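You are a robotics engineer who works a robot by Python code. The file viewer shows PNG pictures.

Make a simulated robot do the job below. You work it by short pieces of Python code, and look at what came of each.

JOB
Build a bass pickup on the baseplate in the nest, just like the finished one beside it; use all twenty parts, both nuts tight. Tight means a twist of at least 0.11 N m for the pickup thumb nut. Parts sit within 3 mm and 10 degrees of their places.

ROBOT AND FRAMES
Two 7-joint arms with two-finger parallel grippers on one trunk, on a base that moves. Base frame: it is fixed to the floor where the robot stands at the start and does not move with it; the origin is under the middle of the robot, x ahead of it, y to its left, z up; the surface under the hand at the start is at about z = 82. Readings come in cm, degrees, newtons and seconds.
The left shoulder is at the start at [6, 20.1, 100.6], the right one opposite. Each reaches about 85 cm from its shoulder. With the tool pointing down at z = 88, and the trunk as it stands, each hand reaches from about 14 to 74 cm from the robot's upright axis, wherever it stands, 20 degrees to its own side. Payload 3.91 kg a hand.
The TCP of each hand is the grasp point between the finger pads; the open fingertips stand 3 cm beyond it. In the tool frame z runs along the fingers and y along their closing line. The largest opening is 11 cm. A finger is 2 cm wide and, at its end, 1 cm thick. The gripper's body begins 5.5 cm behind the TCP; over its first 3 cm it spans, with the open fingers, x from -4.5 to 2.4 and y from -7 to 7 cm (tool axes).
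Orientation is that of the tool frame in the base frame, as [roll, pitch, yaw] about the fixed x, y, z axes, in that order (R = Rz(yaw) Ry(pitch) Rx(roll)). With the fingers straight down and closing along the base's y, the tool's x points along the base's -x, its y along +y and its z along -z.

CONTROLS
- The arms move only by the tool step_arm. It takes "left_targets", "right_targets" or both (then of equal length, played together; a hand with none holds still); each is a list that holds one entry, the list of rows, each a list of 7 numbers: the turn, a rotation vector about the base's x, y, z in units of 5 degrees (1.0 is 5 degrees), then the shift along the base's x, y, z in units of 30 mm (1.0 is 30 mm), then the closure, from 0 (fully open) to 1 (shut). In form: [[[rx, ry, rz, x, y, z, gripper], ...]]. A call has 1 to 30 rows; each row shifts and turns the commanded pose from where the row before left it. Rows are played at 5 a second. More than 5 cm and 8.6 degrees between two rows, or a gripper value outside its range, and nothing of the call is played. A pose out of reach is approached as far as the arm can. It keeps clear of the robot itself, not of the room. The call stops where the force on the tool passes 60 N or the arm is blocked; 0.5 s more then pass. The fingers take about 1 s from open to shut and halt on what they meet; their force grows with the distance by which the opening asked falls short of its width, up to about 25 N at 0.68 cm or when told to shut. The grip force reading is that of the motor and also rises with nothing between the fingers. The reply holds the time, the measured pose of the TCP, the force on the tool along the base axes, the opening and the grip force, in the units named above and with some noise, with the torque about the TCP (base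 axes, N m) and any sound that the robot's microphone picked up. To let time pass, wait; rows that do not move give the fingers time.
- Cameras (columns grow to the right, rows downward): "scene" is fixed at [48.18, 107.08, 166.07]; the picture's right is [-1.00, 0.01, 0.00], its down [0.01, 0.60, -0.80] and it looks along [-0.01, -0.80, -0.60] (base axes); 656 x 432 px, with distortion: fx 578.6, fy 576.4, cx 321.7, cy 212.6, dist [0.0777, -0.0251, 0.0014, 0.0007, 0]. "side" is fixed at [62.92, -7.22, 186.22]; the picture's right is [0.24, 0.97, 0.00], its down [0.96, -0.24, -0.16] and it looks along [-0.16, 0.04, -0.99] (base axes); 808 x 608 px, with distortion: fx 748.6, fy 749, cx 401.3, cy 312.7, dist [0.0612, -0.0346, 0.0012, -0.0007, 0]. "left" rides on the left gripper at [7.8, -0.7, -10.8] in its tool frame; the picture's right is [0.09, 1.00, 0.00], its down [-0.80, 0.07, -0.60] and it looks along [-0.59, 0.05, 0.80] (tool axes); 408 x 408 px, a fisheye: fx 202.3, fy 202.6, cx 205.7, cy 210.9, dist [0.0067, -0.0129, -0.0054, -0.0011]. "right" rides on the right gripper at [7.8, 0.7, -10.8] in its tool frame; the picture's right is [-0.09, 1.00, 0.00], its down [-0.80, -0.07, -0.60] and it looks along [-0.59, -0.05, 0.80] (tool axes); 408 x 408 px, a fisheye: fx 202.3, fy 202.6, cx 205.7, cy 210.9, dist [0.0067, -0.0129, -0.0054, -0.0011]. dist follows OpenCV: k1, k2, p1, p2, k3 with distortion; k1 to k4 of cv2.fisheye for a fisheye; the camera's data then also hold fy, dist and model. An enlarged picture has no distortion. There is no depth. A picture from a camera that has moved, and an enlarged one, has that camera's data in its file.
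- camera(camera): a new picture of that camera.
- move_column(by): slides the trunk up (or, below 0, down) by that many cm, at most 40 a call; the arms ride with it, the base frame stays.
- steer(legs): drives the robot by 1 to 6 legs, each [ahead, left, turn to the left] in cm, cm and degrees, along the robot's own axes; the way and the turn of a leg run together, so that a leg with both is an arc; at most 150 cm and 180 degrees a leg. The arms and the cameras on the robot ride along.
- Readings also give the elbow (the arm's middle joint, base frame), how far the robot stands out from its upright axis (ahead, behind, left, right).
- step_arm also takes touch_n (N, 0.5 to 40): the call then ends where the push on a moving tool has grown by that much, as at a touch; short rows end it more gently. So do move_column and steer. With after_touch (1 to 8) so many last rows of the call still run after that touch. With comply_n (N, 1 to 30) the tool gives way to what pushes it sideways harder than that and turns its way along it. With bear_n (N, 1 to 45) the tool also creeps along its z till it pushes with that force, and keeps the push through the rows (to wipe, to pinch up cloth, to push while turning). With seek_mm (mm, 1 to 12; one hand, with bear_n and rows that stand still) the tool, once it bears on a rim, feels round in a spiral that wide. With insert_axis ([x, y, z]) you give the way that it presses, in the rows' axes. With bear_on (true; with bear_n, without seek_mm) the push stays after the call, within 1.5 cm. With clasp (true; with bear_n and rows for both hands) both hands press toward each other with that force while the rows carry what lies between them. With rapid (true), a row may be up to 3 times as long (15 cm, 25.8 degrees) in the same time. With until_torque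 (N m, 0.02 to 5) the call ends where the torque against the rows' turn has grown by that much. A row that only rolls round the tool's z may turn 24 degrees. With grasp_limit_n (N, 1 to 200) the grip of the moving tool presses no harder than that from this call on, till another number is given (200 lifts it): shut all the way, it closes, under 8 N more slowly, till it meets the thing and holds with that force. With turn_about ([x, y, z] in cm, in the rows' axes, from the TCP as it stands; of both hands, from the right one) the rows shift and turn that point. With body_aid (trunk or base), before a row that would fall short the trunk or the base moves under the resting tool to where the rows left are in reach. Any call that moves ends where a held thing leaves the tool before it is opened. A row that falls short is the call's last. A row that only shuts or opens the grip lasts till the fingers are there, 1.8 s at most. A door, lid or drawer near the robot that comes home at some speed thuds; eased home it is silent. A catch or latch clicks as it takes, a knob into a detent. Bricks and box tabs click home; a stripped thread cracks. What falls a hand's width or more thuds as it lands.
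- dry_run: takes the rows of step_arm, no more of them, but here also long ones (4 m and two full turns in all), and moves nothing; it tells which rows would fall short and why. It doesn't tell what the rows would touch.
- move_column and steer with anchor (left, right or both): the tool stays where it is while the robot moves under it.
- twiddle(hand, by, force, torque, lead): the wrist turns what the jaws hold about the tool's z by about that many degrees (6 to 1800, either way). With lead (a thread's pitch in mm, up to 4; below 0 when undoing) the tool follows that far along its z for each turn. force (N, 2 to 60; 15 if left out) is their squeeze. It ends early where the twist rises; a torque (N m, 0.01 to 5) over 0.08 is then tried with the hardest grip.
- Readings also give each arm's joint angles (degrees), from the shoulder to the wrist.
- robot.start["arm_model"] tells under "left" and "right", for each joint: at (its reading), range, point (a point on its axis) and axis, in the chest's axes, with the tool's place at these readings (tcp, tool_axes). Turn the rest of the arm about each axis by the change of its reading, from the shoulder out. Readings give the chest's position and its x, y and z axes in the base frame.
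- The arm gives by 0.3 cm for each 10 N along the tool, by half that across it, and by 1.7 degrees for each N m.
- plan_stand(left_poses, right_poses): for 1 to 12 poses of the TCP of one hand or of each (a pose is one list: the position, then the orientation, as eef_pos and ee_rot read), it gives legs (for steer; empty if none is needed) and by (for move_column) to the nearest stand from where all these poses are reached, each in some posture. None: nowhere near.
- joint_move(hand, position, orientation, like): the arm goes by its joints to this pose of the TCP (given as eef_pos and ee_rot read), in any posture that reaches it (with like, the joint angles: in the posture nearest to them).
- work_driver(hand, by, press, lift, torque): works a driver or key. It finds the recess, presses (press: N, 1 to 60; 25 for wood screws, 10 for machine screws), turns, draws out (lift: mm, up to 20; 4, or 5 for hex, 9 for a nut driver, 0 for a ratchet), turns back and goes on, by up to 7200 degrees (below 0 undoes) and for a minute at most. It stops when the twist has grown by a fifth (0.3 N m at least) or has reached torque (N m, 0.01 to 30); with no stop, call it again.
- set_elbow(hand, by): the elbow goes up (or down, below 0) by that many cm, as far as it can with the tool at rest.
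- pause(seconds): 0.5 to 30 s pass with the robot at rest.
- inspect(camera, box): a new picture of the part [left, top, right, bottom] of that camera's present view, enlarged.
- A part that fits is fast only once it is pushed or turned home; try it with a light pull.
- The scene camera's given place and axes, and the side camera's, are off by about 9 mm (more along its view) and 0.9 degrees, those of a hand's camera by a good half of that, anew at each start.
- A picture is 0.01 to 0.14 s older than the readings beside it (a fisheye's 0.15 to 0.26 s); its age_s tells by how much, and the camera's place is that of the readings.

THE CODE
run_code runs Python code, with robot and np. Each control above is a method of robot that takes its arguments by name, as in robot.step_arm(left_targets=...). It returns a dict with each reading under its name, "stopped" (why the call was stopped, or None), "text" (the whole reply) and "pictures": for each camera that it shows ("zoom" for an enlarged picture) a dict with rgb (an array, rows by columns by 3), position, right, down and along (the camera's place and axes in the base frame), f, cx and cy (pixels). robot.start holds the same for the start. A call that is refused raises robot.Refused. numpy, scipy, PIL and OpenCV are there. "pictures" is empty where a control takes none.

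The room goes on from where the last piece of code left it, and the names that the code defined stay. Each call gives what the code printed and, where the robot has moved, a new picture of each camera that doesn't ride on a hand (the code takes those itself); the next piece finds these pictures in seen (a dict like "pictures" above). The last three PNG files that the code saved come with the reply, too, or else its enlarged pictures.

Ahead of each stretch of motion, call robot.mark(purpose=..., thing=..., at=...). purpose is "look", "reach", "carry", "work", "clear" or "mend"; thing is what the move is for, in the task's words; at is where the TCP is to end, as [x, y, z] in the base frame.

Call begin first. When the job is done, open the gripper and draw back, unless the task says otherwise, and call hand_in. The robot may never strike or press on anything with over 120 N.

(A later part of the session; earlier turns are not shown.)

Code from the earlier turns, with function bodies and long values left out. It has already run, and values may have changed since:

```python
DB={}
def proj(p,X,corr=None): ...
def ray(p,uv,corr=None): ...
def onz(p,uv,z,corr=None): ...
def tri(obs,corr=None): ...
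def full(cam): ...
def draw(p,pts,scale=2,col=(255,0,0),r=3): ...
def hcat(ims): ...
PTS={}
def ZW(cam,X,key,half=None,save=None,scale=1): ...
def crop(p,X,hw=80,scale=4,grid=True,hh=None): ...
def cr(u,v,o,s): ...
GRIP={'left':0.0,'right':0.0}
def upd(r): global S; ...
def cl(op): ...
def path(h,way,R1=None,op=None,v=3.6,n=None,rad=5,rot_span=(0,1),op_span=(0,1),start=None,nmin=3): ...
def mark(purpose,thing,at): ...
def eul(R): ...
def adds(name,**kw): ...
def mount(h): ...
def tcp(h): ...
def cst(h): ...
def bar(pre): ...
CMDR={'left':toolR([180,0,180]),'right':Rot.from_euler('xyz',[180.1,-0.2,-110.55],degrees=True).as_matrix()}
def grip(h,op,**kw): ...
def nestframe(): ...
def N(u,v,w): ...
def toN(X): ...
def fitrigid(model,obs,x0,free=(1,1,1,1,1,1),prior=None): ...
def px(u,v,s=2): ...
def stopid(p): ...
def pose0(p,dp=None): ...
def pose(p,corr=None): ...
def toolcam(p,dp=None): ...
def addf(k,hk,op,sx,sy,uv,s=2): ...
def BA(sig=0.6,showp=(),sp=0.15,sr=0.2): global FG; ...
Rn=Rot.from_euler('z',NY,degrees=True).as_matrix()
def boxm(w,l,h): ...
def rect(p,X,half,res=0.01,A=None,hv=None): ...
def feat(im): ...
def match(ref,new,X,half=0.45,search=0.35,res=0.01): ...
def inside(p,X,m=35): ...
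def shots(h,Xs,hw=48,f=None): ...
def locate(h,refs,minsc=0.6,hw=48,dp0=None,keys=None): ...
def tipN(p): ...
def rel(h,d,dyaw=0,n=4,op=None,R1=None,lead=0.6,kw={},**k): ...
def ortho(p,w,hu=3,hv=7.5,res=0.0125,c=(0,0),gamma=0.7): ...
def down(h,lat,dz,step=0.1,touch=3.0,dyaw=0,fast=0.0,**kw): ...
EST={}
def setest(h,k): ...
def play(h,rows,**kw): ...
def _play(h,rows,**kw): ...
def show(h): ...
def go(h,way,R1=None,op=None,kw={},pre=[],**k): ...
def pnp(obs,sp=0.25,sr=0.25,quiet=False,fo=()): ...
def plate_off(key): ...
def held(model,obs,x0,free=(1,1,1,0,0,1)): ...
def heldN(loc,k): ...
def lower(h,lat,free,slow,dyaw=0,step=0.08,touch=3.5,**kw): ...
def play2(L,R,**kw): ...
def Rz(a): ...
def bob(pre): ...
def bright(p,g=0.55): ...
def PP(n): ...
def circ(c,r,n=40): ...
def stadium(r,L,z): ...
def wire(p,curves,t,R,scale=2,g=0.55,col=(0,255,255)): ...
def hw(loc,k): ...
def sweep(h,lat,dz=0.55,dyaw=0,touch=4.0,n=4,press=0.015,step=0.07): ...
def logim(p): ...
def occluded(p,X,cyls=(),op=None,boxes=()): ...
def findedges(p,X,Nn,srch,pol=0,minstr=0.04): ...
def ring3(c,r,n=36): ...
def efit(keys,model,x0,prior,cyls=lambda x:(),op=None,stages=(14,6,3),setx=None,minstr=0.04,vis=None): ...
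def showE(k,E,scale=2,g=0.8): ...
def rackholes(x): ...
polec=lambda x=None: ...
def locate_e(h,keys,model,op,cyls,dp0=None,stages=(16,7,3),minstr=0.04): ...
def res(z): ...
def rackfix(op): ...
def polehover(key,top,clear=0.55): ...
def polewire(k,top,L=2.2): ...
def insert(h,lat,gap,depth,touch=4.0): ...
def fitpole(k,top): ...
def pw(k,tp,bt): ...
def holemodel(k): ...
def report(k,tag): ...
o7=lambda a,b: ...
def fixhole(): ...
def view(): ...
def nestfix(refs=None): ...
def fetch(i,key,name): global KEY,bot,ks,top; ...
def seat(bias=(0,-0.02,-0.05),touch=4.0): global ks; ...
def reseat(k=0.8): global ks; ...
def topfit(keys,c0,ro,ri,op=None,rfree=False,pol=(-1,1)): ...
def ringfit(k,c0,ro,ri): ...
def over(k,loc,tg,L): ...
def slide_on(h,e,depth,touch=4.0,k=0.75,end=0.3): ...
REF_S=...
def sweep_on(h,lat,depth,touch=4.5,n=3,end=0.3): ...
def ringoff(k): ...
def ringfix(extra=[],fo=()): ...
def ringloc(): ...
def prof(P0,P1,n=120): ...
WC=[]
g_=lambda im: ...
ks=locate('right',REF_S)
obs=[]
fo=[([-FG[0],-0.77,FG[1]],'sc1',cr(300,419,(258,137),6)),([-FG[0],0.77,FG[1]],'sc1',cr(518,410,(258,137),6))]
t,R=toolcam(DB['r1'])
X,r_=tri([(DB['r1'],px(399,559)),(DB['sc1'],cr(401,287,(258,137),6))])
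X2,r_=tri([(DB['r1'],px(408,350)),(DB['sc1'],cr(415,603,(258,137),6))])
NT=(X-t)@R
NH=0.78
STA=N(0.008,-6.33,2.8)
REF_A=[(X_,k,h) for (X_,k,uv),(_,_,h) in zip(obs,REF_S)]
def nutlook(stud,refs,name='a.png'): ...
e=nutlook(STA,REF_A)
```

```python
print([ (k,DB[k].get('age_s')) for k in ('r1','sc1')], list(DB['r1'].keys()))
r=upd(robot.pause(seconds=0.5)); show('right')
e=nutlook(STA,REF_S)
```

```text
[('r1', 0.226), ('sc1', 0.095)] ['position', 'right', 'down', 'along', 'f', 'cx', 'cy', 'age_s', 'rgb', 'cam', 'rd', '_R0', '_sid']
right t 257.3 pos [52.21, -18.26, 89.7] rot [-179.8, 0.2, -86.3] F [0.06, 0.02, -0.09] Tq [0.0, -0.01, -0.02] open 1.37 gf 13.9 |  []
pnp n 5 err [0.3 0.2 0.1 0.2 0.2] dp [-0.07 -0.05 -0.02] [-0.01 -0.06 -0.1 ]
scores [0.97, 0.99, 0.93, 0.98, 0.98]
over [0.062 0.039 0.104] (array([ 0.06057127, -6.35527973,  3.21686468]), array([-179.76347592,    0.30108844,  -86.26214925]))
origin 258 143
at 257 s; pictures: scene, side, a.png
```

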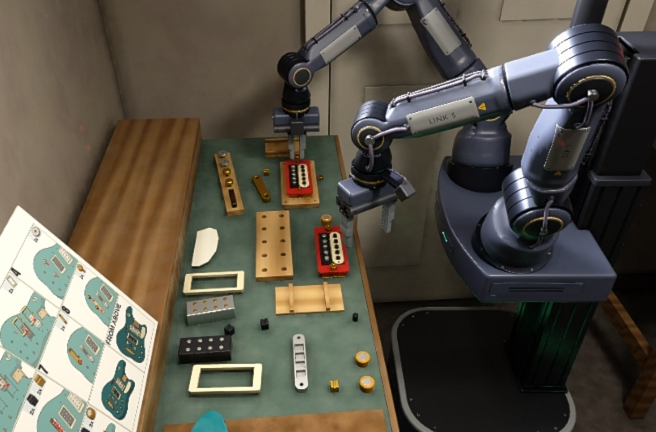

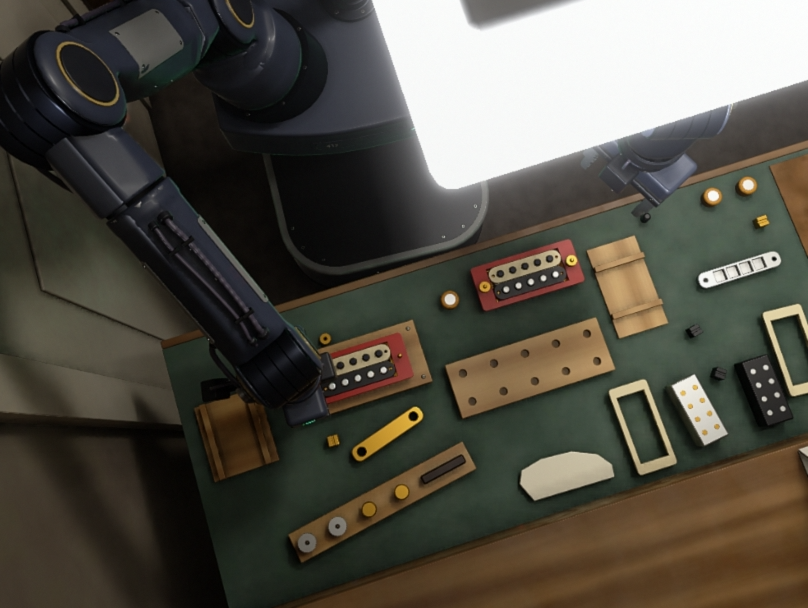

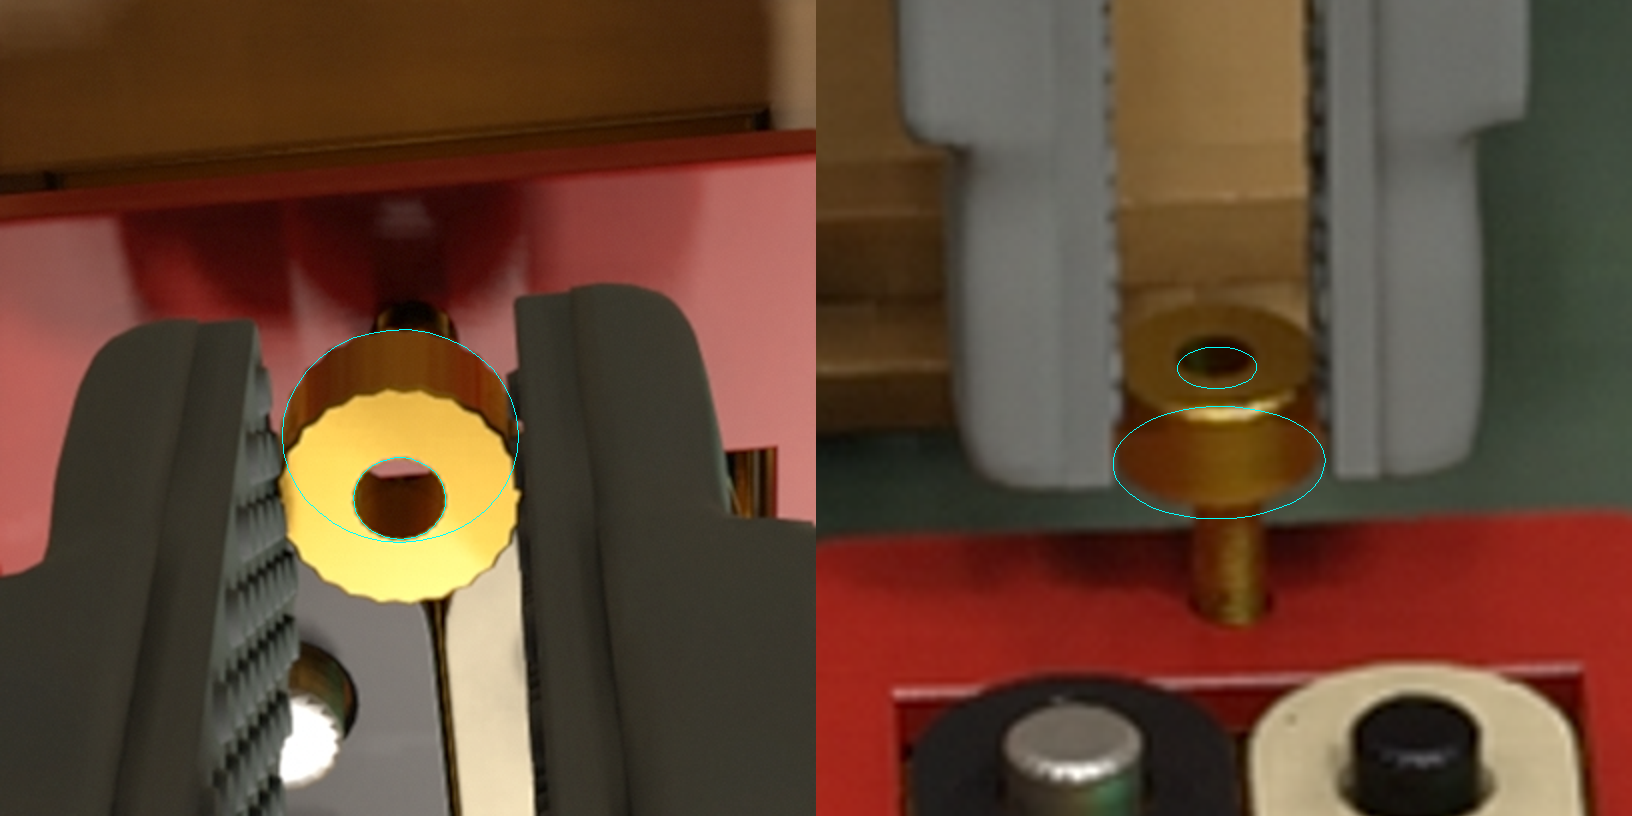

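```python
t,R=toolcam(DB['r1'])
X,r_=tri([(DB['r1'],px(399,498)),(DB['sc1'],cr(400,357,(258,143),6))]); NT=(X-t)@R; print(toN(X),NT, over('r1',NT,STA,NH))
setest('right','r1')
g=GRIP['right']; lat=Rn@[-0.05,-0.005,0]
rows=[[0,0,0,lat[0]/6,lat[1]/6,-0.04/3,g]]*2+[[0,0,0,0,0,-0.07/3,g]]*12
r=play('right',rows,touch_n=3.0)
e=nutlook(STA,REF_S)
```

```text
[ 0.06802187 -6.33788959  3.7470708 ] [-0.02018306 -0.00962264  2.46992783] [ 0.06324562 -0.00379376  0.16708822]
right t 260.8 pos [52.12, -18.36, 88.48] rot [-179.8, 0.1, -86.3] F [0.8, -0.4, -0.5] Tq [-0.02, -0.03, -0.01] open 1.37 gf 14.1 | stopped in row 14 (right hand): the force on the tool changed by as much as []
pnp n 5 err [0.3 0.3 0.2 0.3 0.2] dp [-0.07 -0.07 -0.07] [-0.05  0.09  0.  ]
scores [0.96, 0.98, 0.92, 0.97, 0.98]
over [-0.033  0.003 -0.787] (array([-0.03576094, -6.34847859,  2.26226566]), array([-179.71190151,    0.30638622,  -86.29007722]))
origin 258 143
at 261 s; pictures: scene, side, a.png
```

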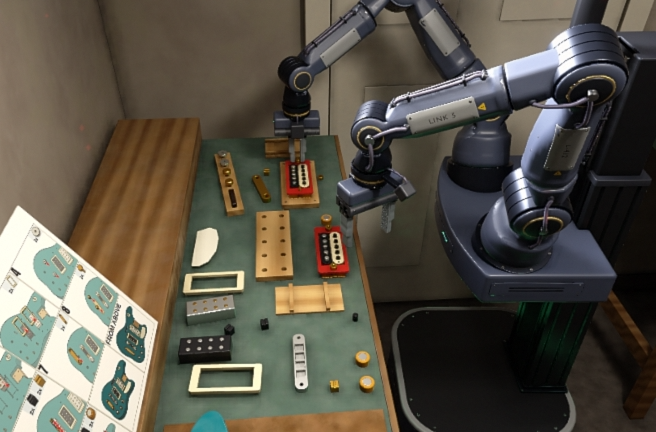

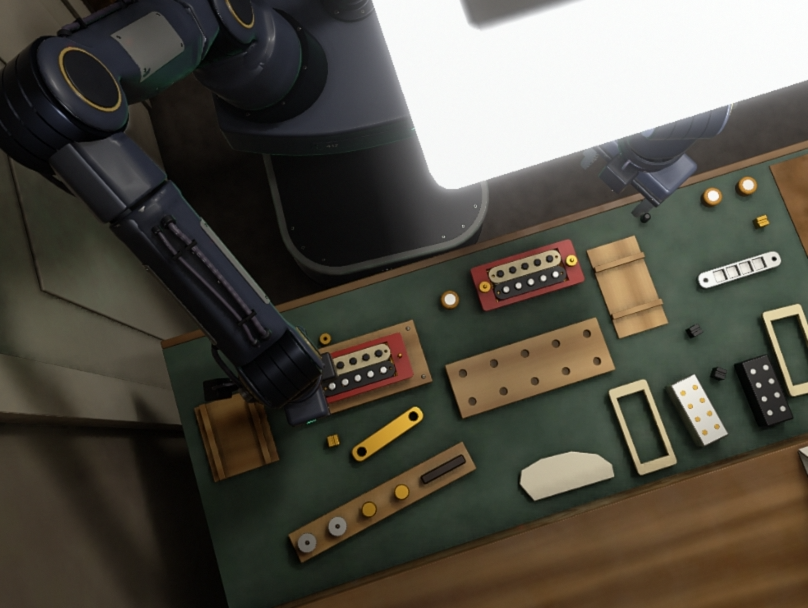

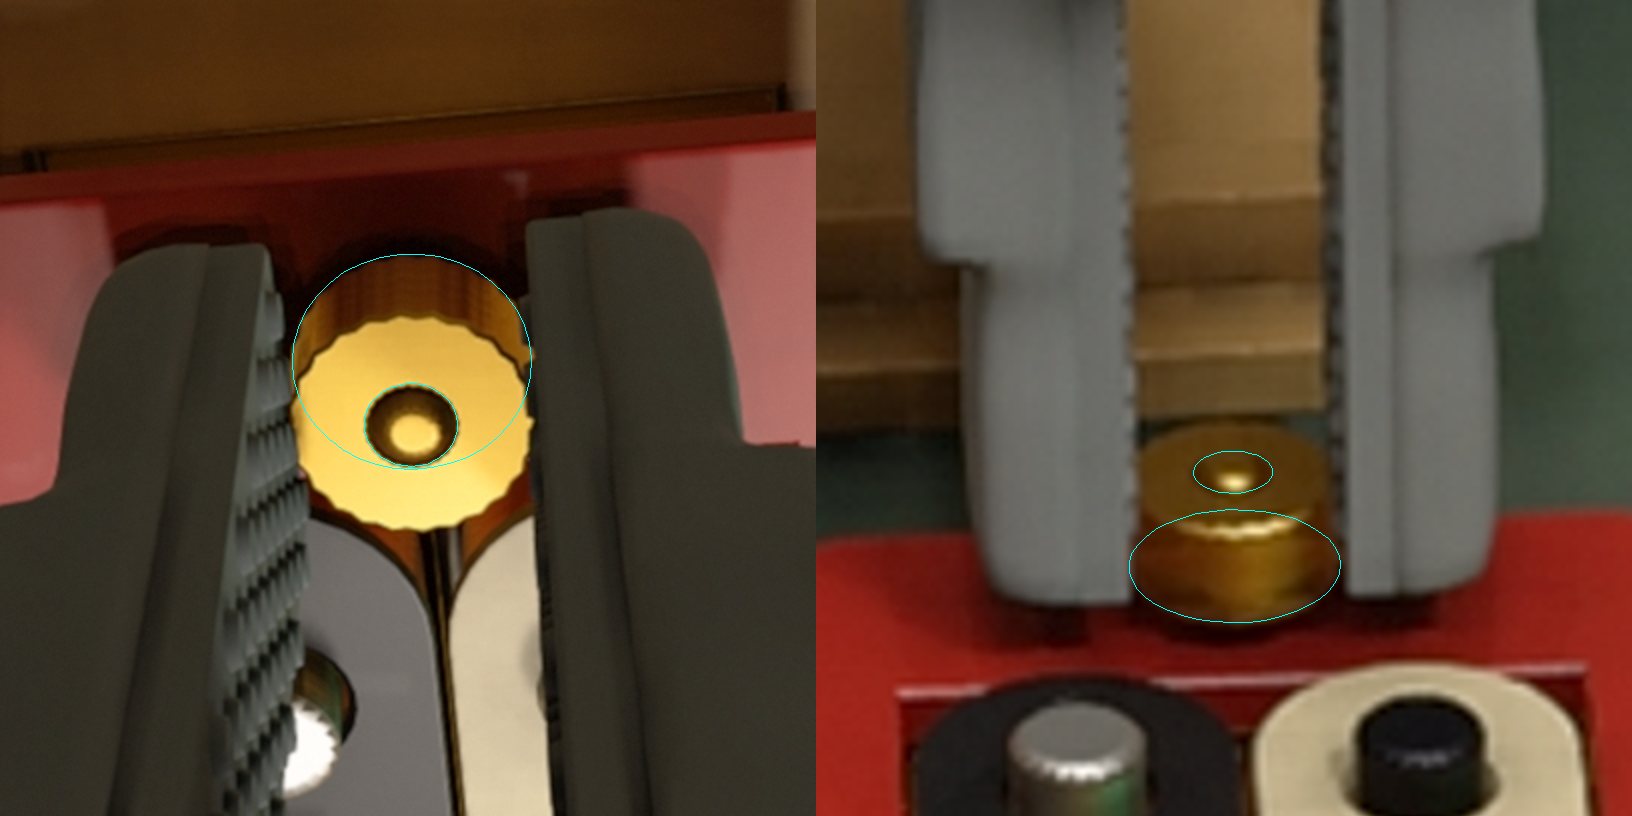

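```python
setest('right','r1')
DB['nutA0']=DB['sc1']
mark('work','thumb nut',EST['right']+[0,0,-0.35])
r=upd(robot.twiddle(hand='right',by=360,force=15,lead=0.8)); print(r['text'])
ZW('scene',STA,'sc1'); crop(DB['sc1'],STA+[0,0,0.5],68,6).save('a.png')
f=full('right'); pose0(f); ZW('right',STA,'r1'); hcat([draw(DB['r1'],[STA],scale=2),draw(f,[PTS[n] for n in('S1','S3','N1','S2','S4')],scale=2)]).save('b.png')
```

```text
time: 278.2
left_eef_pos: [38.2, 25.1, 99.06]
left_ee_rot: [-179.8, 0.0, 119.9]
left_contact_force: [0.3, -0.3, -0.1]
left_mean force: [0.09, 0.06, 0.11]
left_ft_torque: [0.01, 0.0, -0.01]
left_opening: 7.59
left_grip_force: 0.1
left_joint angles: [-1.0, 7.2, 2.5, 109.6, -22.2, 66.2, -47.0]
left_elbow: [10.19, 31.44, 132.4]
right_eef_pos: [52.05, -18.33, 88.5]
right_ee_rot: [180.0, 0.1, 93.7]
right_contact_force: [0.1, -0.3, 0.4]
right_mean force: [-0.08, -0.01, -0.38]
right_ft_torque: [0.02, 0.01, 0.05]
right_opening: 2.28
right_grip_force: 0.1
right_joint angles: [-25.7, 42.7, -30.3, 88.3, -0.2, 54.1, 88.7]
right_elbow: [26.61, -19.47, 127.58]
trunk travel left (down, up): [-45.1, 13.9]
robot x, y, heading: [0.06, -0.29, -0.2]
stands out: [57.8, 28.7, 38.2, 29.4]
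chest position: [0.15, 0.06, 100.63]
chest axes: [[1.0, 0.0, -0.0018], [0.0, 1.0, -0.0004], [0.0018, 0.0004, 1.0]]
fingers rolled: 360.0
strokes: 3
crop origin 258 143 scale 6
at 278 s; pictures: scene, side, a.png, b.png
```

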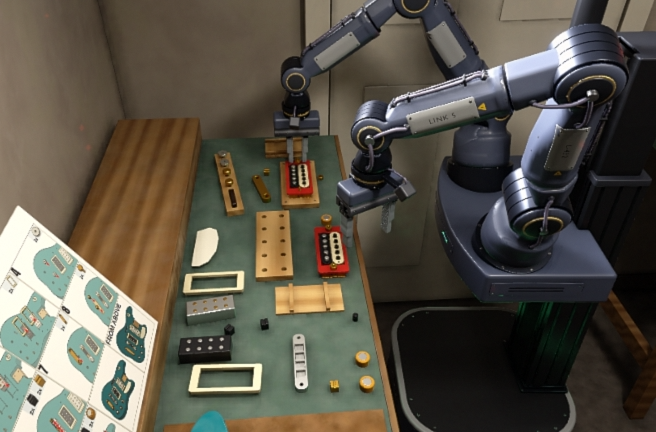

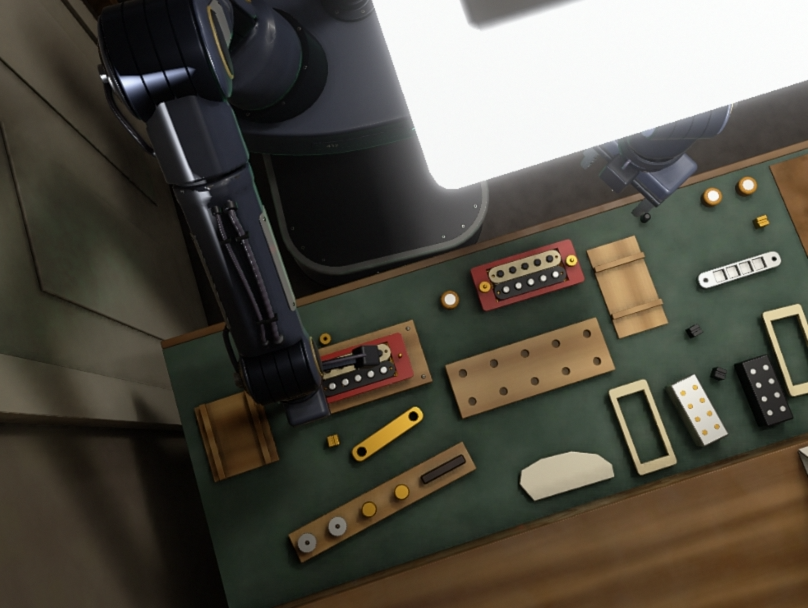

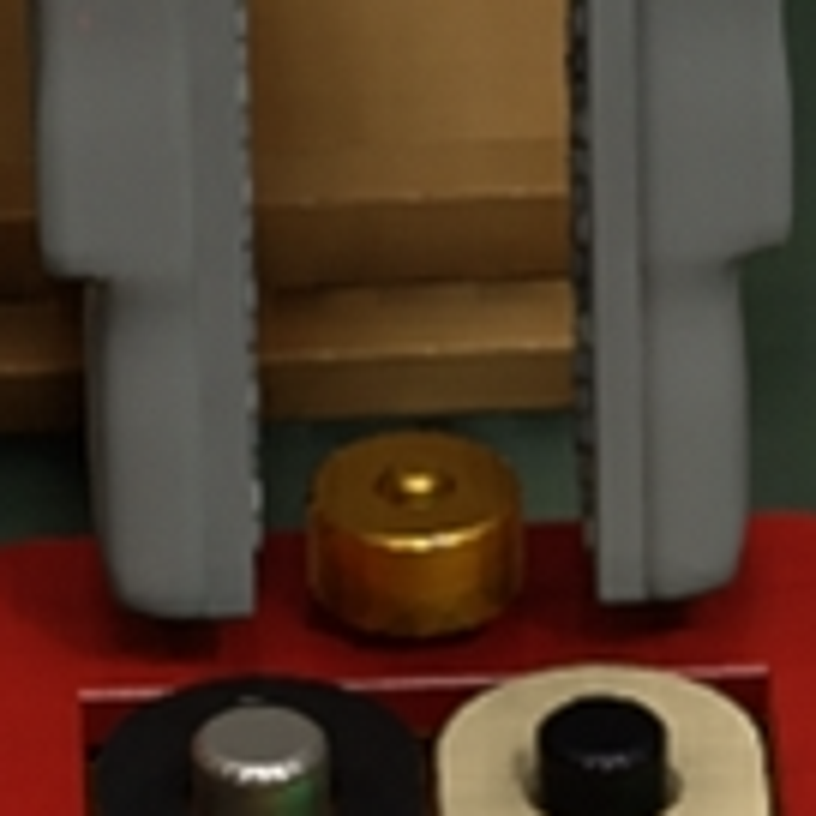

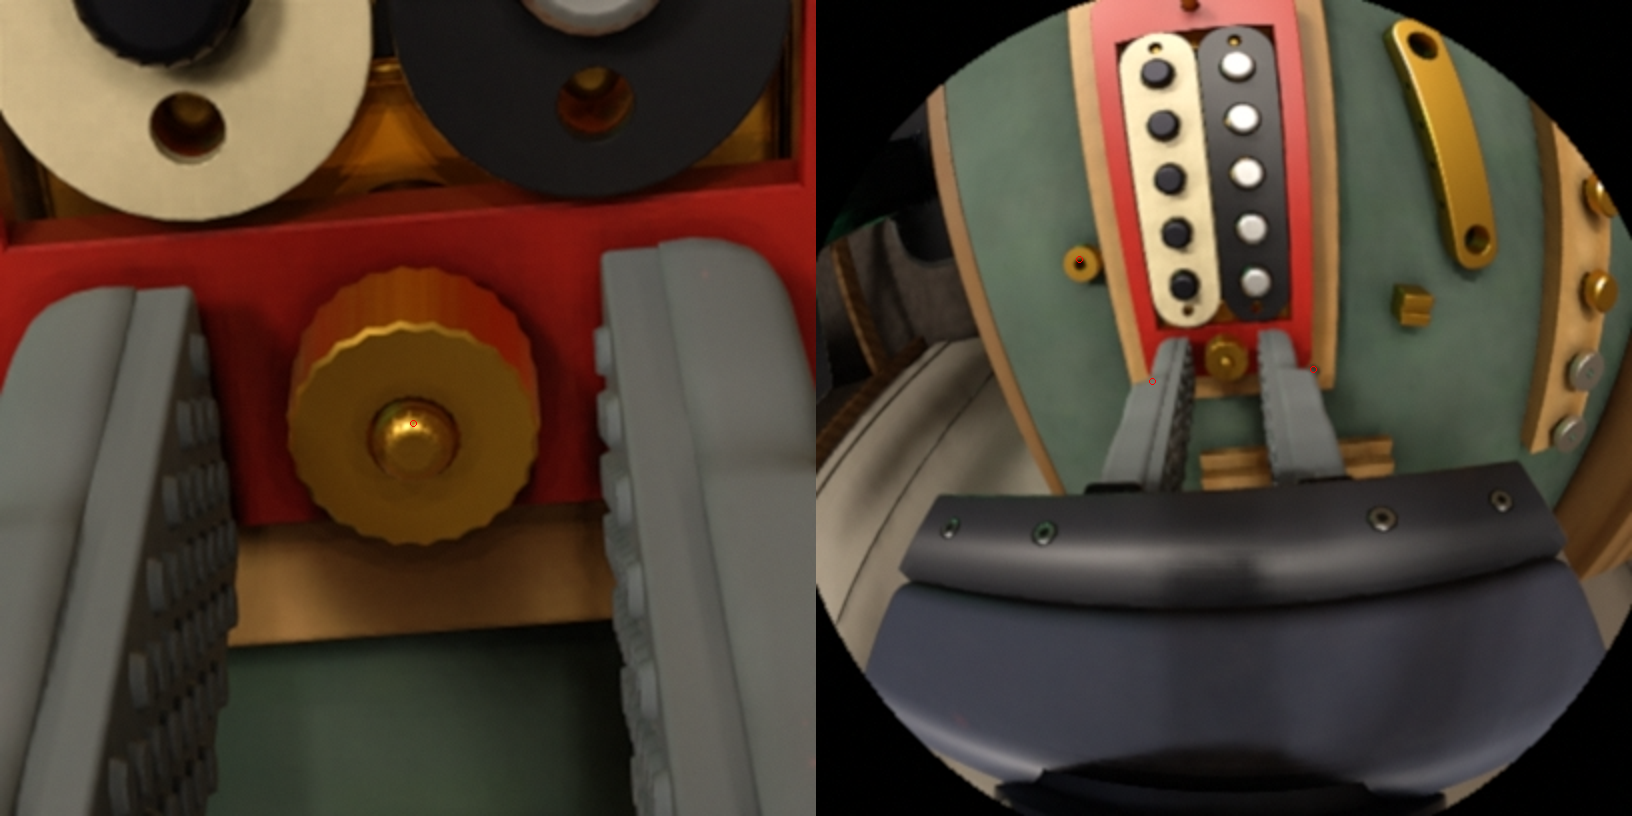

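```python
def intool(p,uv,z):
    t,R=toolcam(p); o,d=ray(p,uv); o=(o-t)@R; d=d@R; return o+d*(z-o[2])/d[2]
print(intool(DB['r1'],px(414,436),2.47))
GRIP['right']=cl(2.28); CMDR['right']=Rz(-180)@CMDR['right']
import re
print(cl(2.28))
```

```text
[0.14666365 0.02438792 2.47      ]
0.7927272727272727
at 278 s; pictures: none, as the robot has not moved
```

```python
holes=[N(-1.16,-4.64,1.8),N(1.22,-4.64,1.8),N(-1.15,4.6,1.8)]
REF_T=[(PTS['N1'],'sideY',0.5),(PTS['TP'],'S_base',0.75),(N(-1.16,-4.64,1.8),'sideY',0.35),(N(-1.15,4.58,1.8),'sideY',0.35),(N(1.22,-3.64,2.31),'sideY',0.4),(N(1.22,0,2.31),'sideY',0.4),(N(1.22,3.54,2.31),'sideY',0.4),(WC[0]*[1,1,0]+[0,0,N(0,0,1.6)[2]],'sideY',0.25),(WC[3]*[1,1,0]+[0,0,N(0,0,1.6)[2]],'sideY',0.25)]
ks=locate('right',REF_T,minsc=0.7)
print(tipN(DB[ks[0]]))
t,R=toolcam(DB['r1'])
X,r_=tri([(DB['r1'],px(414,436)),(DB['sc1'],cr(415,484,(258,143),6))]); print(toN(X),(X-t)@R,r_)
wire(DB['sc1'],[[[a,b*1.225,3],[a,b*1.225,1]] for a in(-.98,.98) for b in(-1,1)],t,R,scale=6,g=0.8).crop((258*6,143*6,394*6,279*6)).save('a.png')
```

```text
pnp n 6 err [0.3 0.5 0.3 0.5 1.3 0.5] dp [-0.01  0.2  -0.18] [0.09 0.22 0.09]
scores [0.93, 0.77, 0.75, 0.65, 0.78, 0.81, 0.8, 0.57, 0.23]
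(array([-6.14896542e-03, -6.42732556e+00,  2.21323730e+00]), array([-179.61965946,    0.49371718,   93.73724609]))
[ 4.58667643e-03 -6.28818103e+00  2.72101565e+00] [0.13477396 0.00722553 2.49098225] [0.016, 0.016]
at 278 s; pictures: a.png
```

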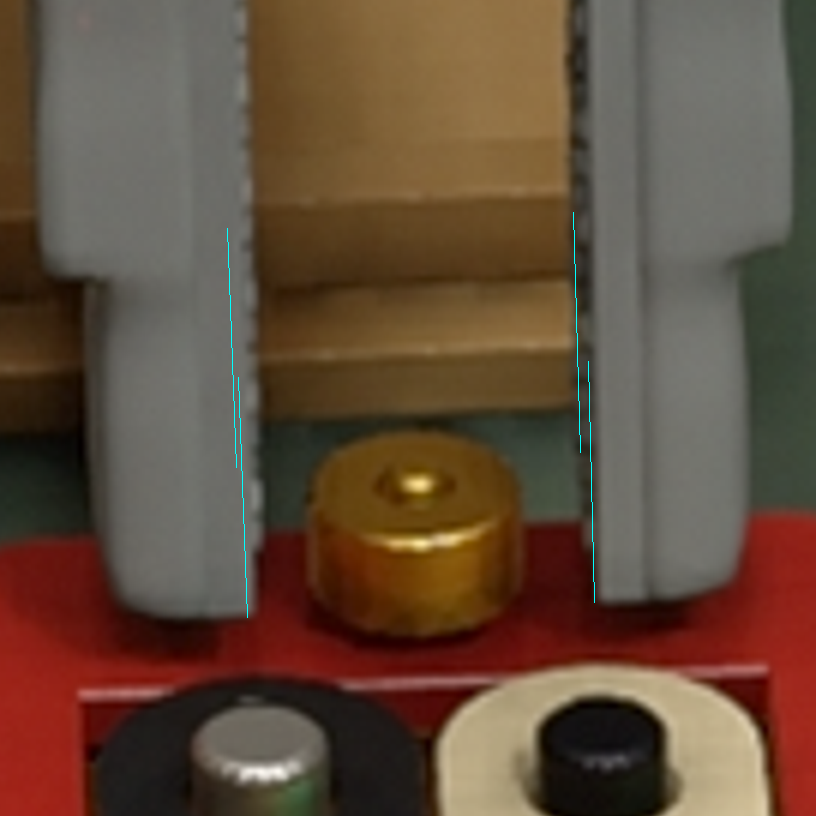

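```python
setest('right',ks[0])
lat=Rn@[0,0.06,0]
r=play('right',[[0,0,0,lat[0]/3,lat[1]/3,0,GRIP['right']]],grasp_limit_n=200)
r=upd(robot.twiddle(hand='right',by=1620,force=15,lead=0.75,torque=0.16)); print(r['text'])
ZW('scene',STA,'sc1'); crop(DB['sc1'],STA+[0,0,0.5],68,6).save('a.png')
f=full('right'); pose0(f); ZW('right',STA,'r1'); hcat([draw(DB['r1'],[STA],scale=2),draw(f,[PTS[n] for n in('S1','S3','N1','S2','S4')],scale=2)]).save('b.png')
```

```text
right t 278.5 pos [52.05, -18.32, 88.5] rot [180.0, 0.2, 93.7] F [0.0, -0.6, -1.2] Tq [-0.02, 0.0, -0.02] open 2.28 gf 0.1 |  []
time: 353.5
left_eef_pos: [38.15, 25.11, 99.05]
left_ee_rot: [-179.8, 0.0, 119.9]
left_contact_force: [0.9, -0.7, 0.4]
left_mean force: [-0.03, -0.16, 0.3]
left_ft_torque: [-0.01, -0.05, 0.01]
left_opening: 7.59
left_grip_force: 0.0
left_joint angles: [-1.0, 7.2, 2.5, 109.6, -22.2, 66.2, -47.0]
left_elbow: [10.19, 31.44, 132.4]
right_eef_pos: [52.05, -18.3, 88.47]
right_ee_rot: [179.9, 0.0, 58.2]
right_contact_force: [-0.4, 0.1, -0.3]
right_mean force: [0.22, -0.08, -0.26]
right_ft_torque: [-0.01, -0.01, 0.01]
right_opening: 2.28
right_grip_force: 0.0
right_joint angles: [-33.5, 46.8, -43.4, 88.3, 12.3, 54.6, 115.1]
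right_elbow: [26.53, -15.35, 127.16]
trunk travel left (down, up): [-45.1, 13.9]
robot x, y, heading: [0.06, -0.29, -0.2]
stands out: [59.2, 28.7, 38.3, 29.7]
chest position: [0.15, 0.06, 100.64]
chest axes: [[1.0, 0.0, -0.0018], [0.0, 1.0, -0.0004], [0.0018, 0.0004, 1.0]]
fingers rolled: 1089.0
strokes: 9
stopped: it turns too hard, or the strokes slip, at about 0.12 N m
crop origin 258 143 scale 6
at 354 s; pictures: scene, side, a.png, b.png
```

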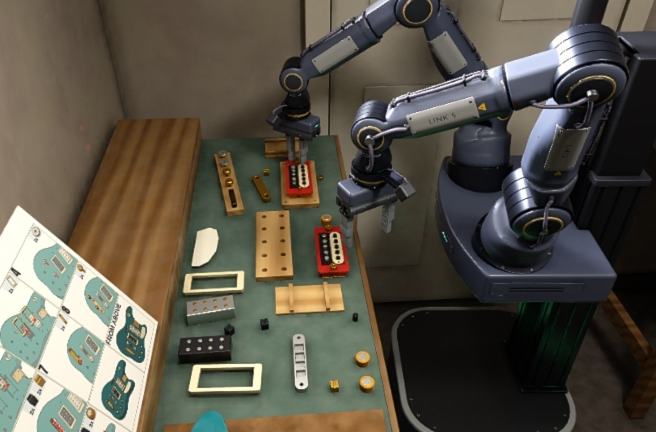

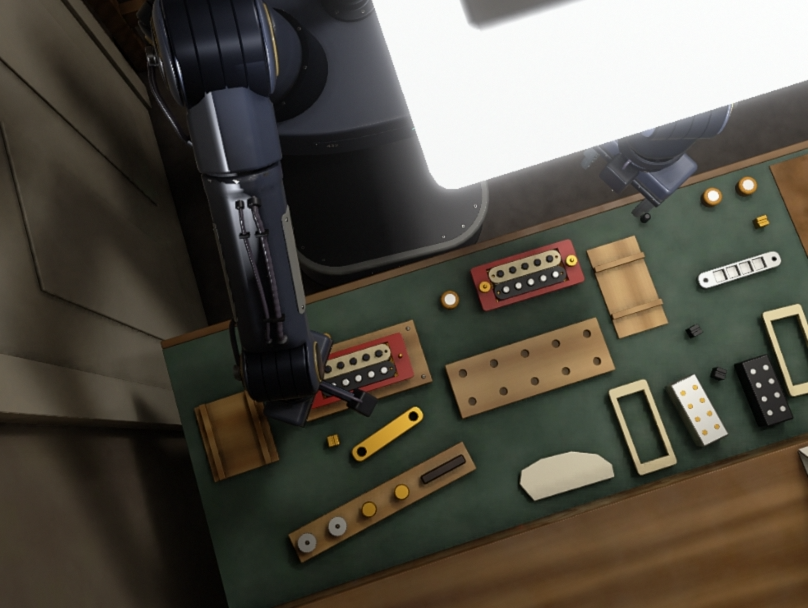

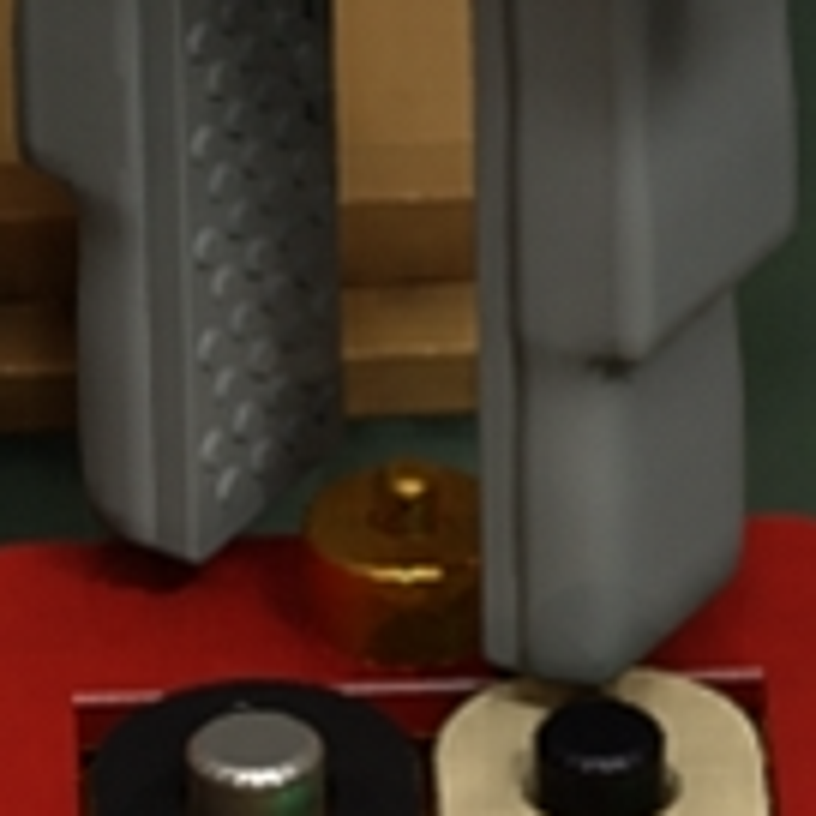

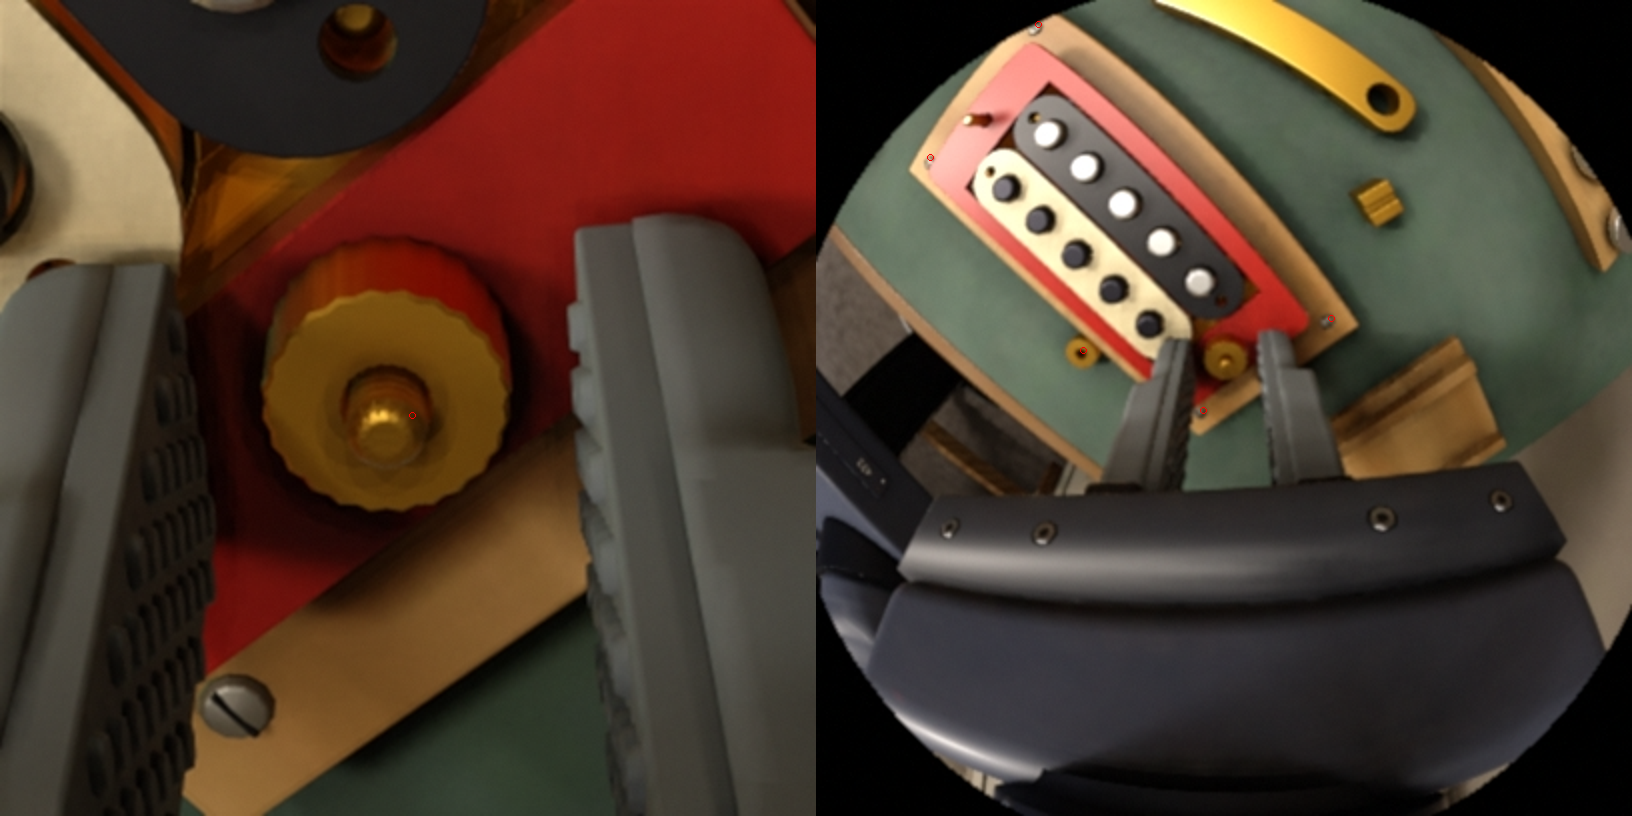

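```python
k2=shots('right',[PTS['S1'],PTS['S3'],PTS['N1'],PTS['S2'],PTS['S4']],hw=40)
ims=[draw(DB[k],[PTS[n] for n in('S2','S4','N1','S1','S3')],scale=2) for k in k2]
print(k2); hcat(ims[:2]).save('a.png'); hcat(ims[2:4]).save('b.png')
if len(ims)>4: ims[4].save('c.png')
```

```text
['r245', 'r246', 'r247', 'r248']
at 354 s; pictures: a.png, b.png
```

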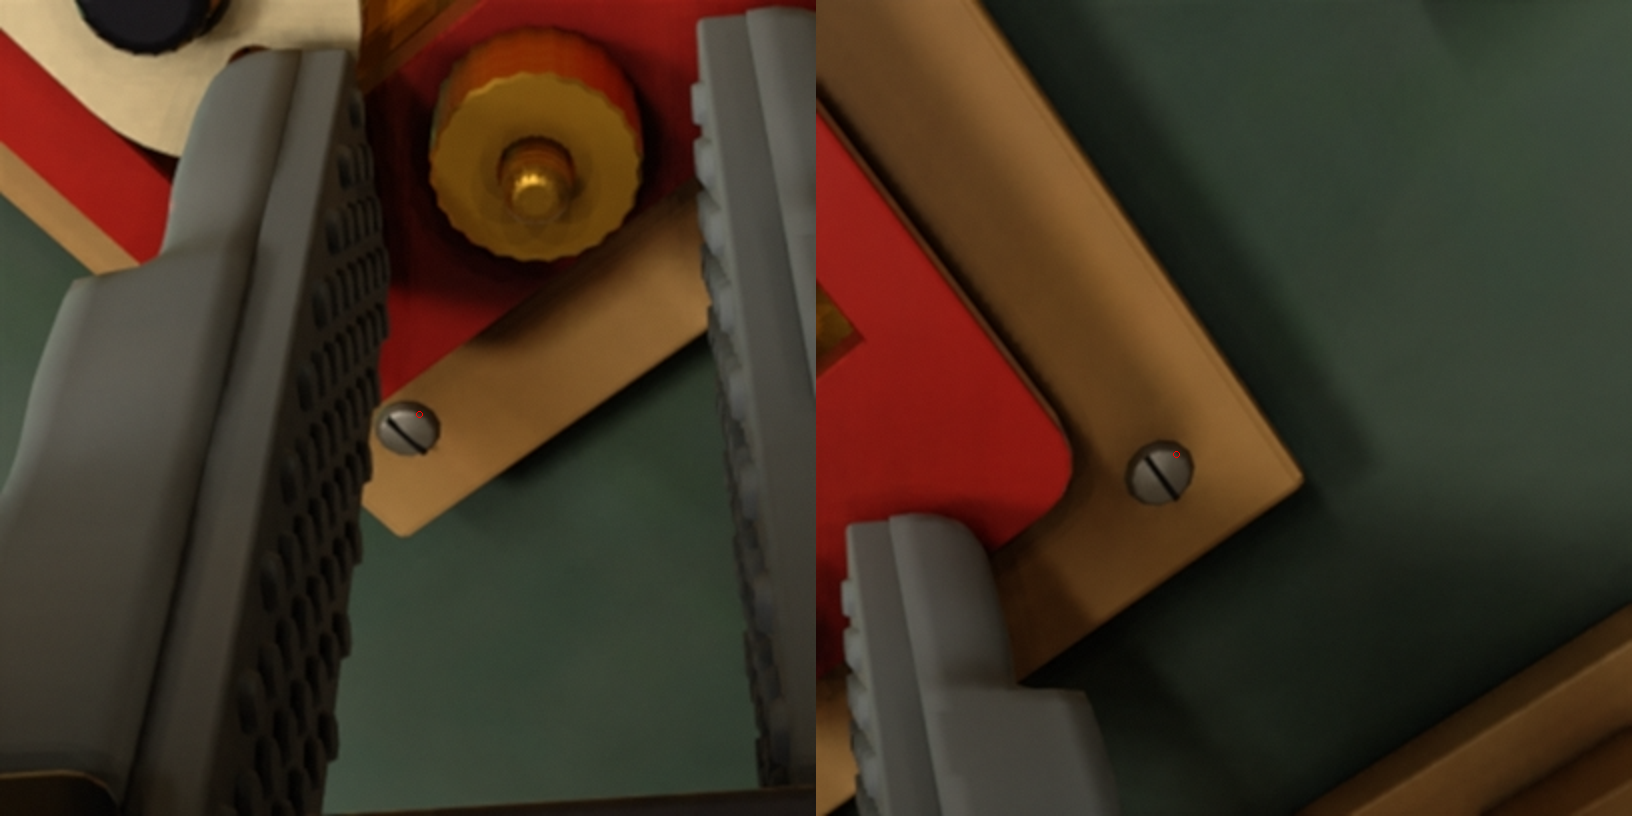

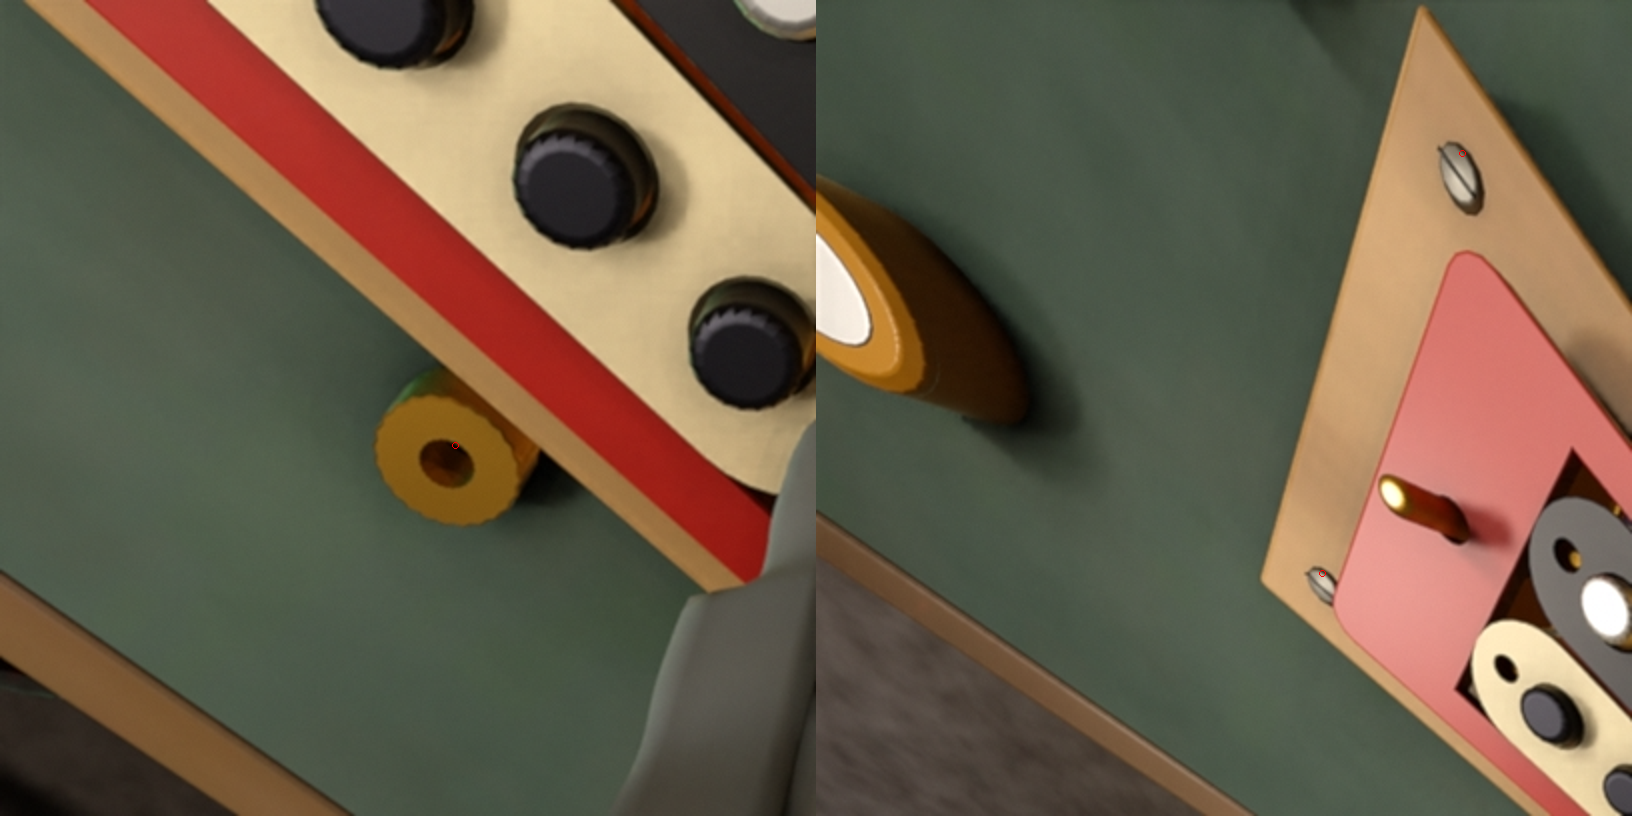

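```python
obs=[(PTS['S1'],'r245',px(408,428)),(PTS['S3'],'r246',px(1160-816,472)),(PTS['N1'],'r247',px(446,462)),(PTS['S4'],'r248',px(1461-816,178)),(PTS['S2'],'r248',px(1322-816,585))]
pnp(obs); print(tipN(DB['r1']))
t,R=toolcam(DB['r1'])
tip=onz(DB['r1'],px(382,435),N(0,0,2.8)[2]); print('stud tip',toN(tip))
X,r_=tri([(DB['r1'],px(386,403)),(DB['sc1'],cr(405,515,(258,143),6))]); print('nut top',toN(X),(X-t)@R,r_)
X,r_=tri([(DB['r1'],px(382,435)),(DB['sc1'],cr(405,470,(258,143),6))]); print('stud top',toN(X),(X-t)@R,r_)
c=toN(tip)
cv=[circ(N(c[0],c[1],2.40),0.745),circ(N(c[0],c[1],2.40),0.28),circ(N(c[0],c[1],1.62),0.745)]
fg=[[t+R@[a,b*1.225,3],t+R@[a,b*1.225,1]] for a in(-.98,.98) for b in(-1,1)]
hcat([wire(DB['r1'],cv+fg,np.zeros(3),np.eye(3),scale=2,g=0.7),wire(DB['sc1'],cv+fg,np.zeros(3),np.eye(3),scale=6,g=0.7).crop((258*6,143*6,394*6,279*6))]).save('a.png')
```

```text
pnp n 5 err [0.7 0.4 0.8 0.4 0.4] dp [-0.03 -0.23 -0.03] [0.14 0.07 0.03]
(array([-0.03374523, -6.33926509,  2.14733185]), array([179.81307883,   0.22656829,  58.26941926]))
stud tip [-0.02089957 -6.26202145  2.8       ]
nut top [ 0.05308834 -6.22395468  2.51695686] [0.14283917 0.00488397 2.62982122] [0.016, 0.016]
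stud top [ 0.03999615 -6.2099377   2.90364339] [ 0.14511162 -0.01265408  2.24306341] [0.022, 0.022]
at 354 s; pictures: a.png
```

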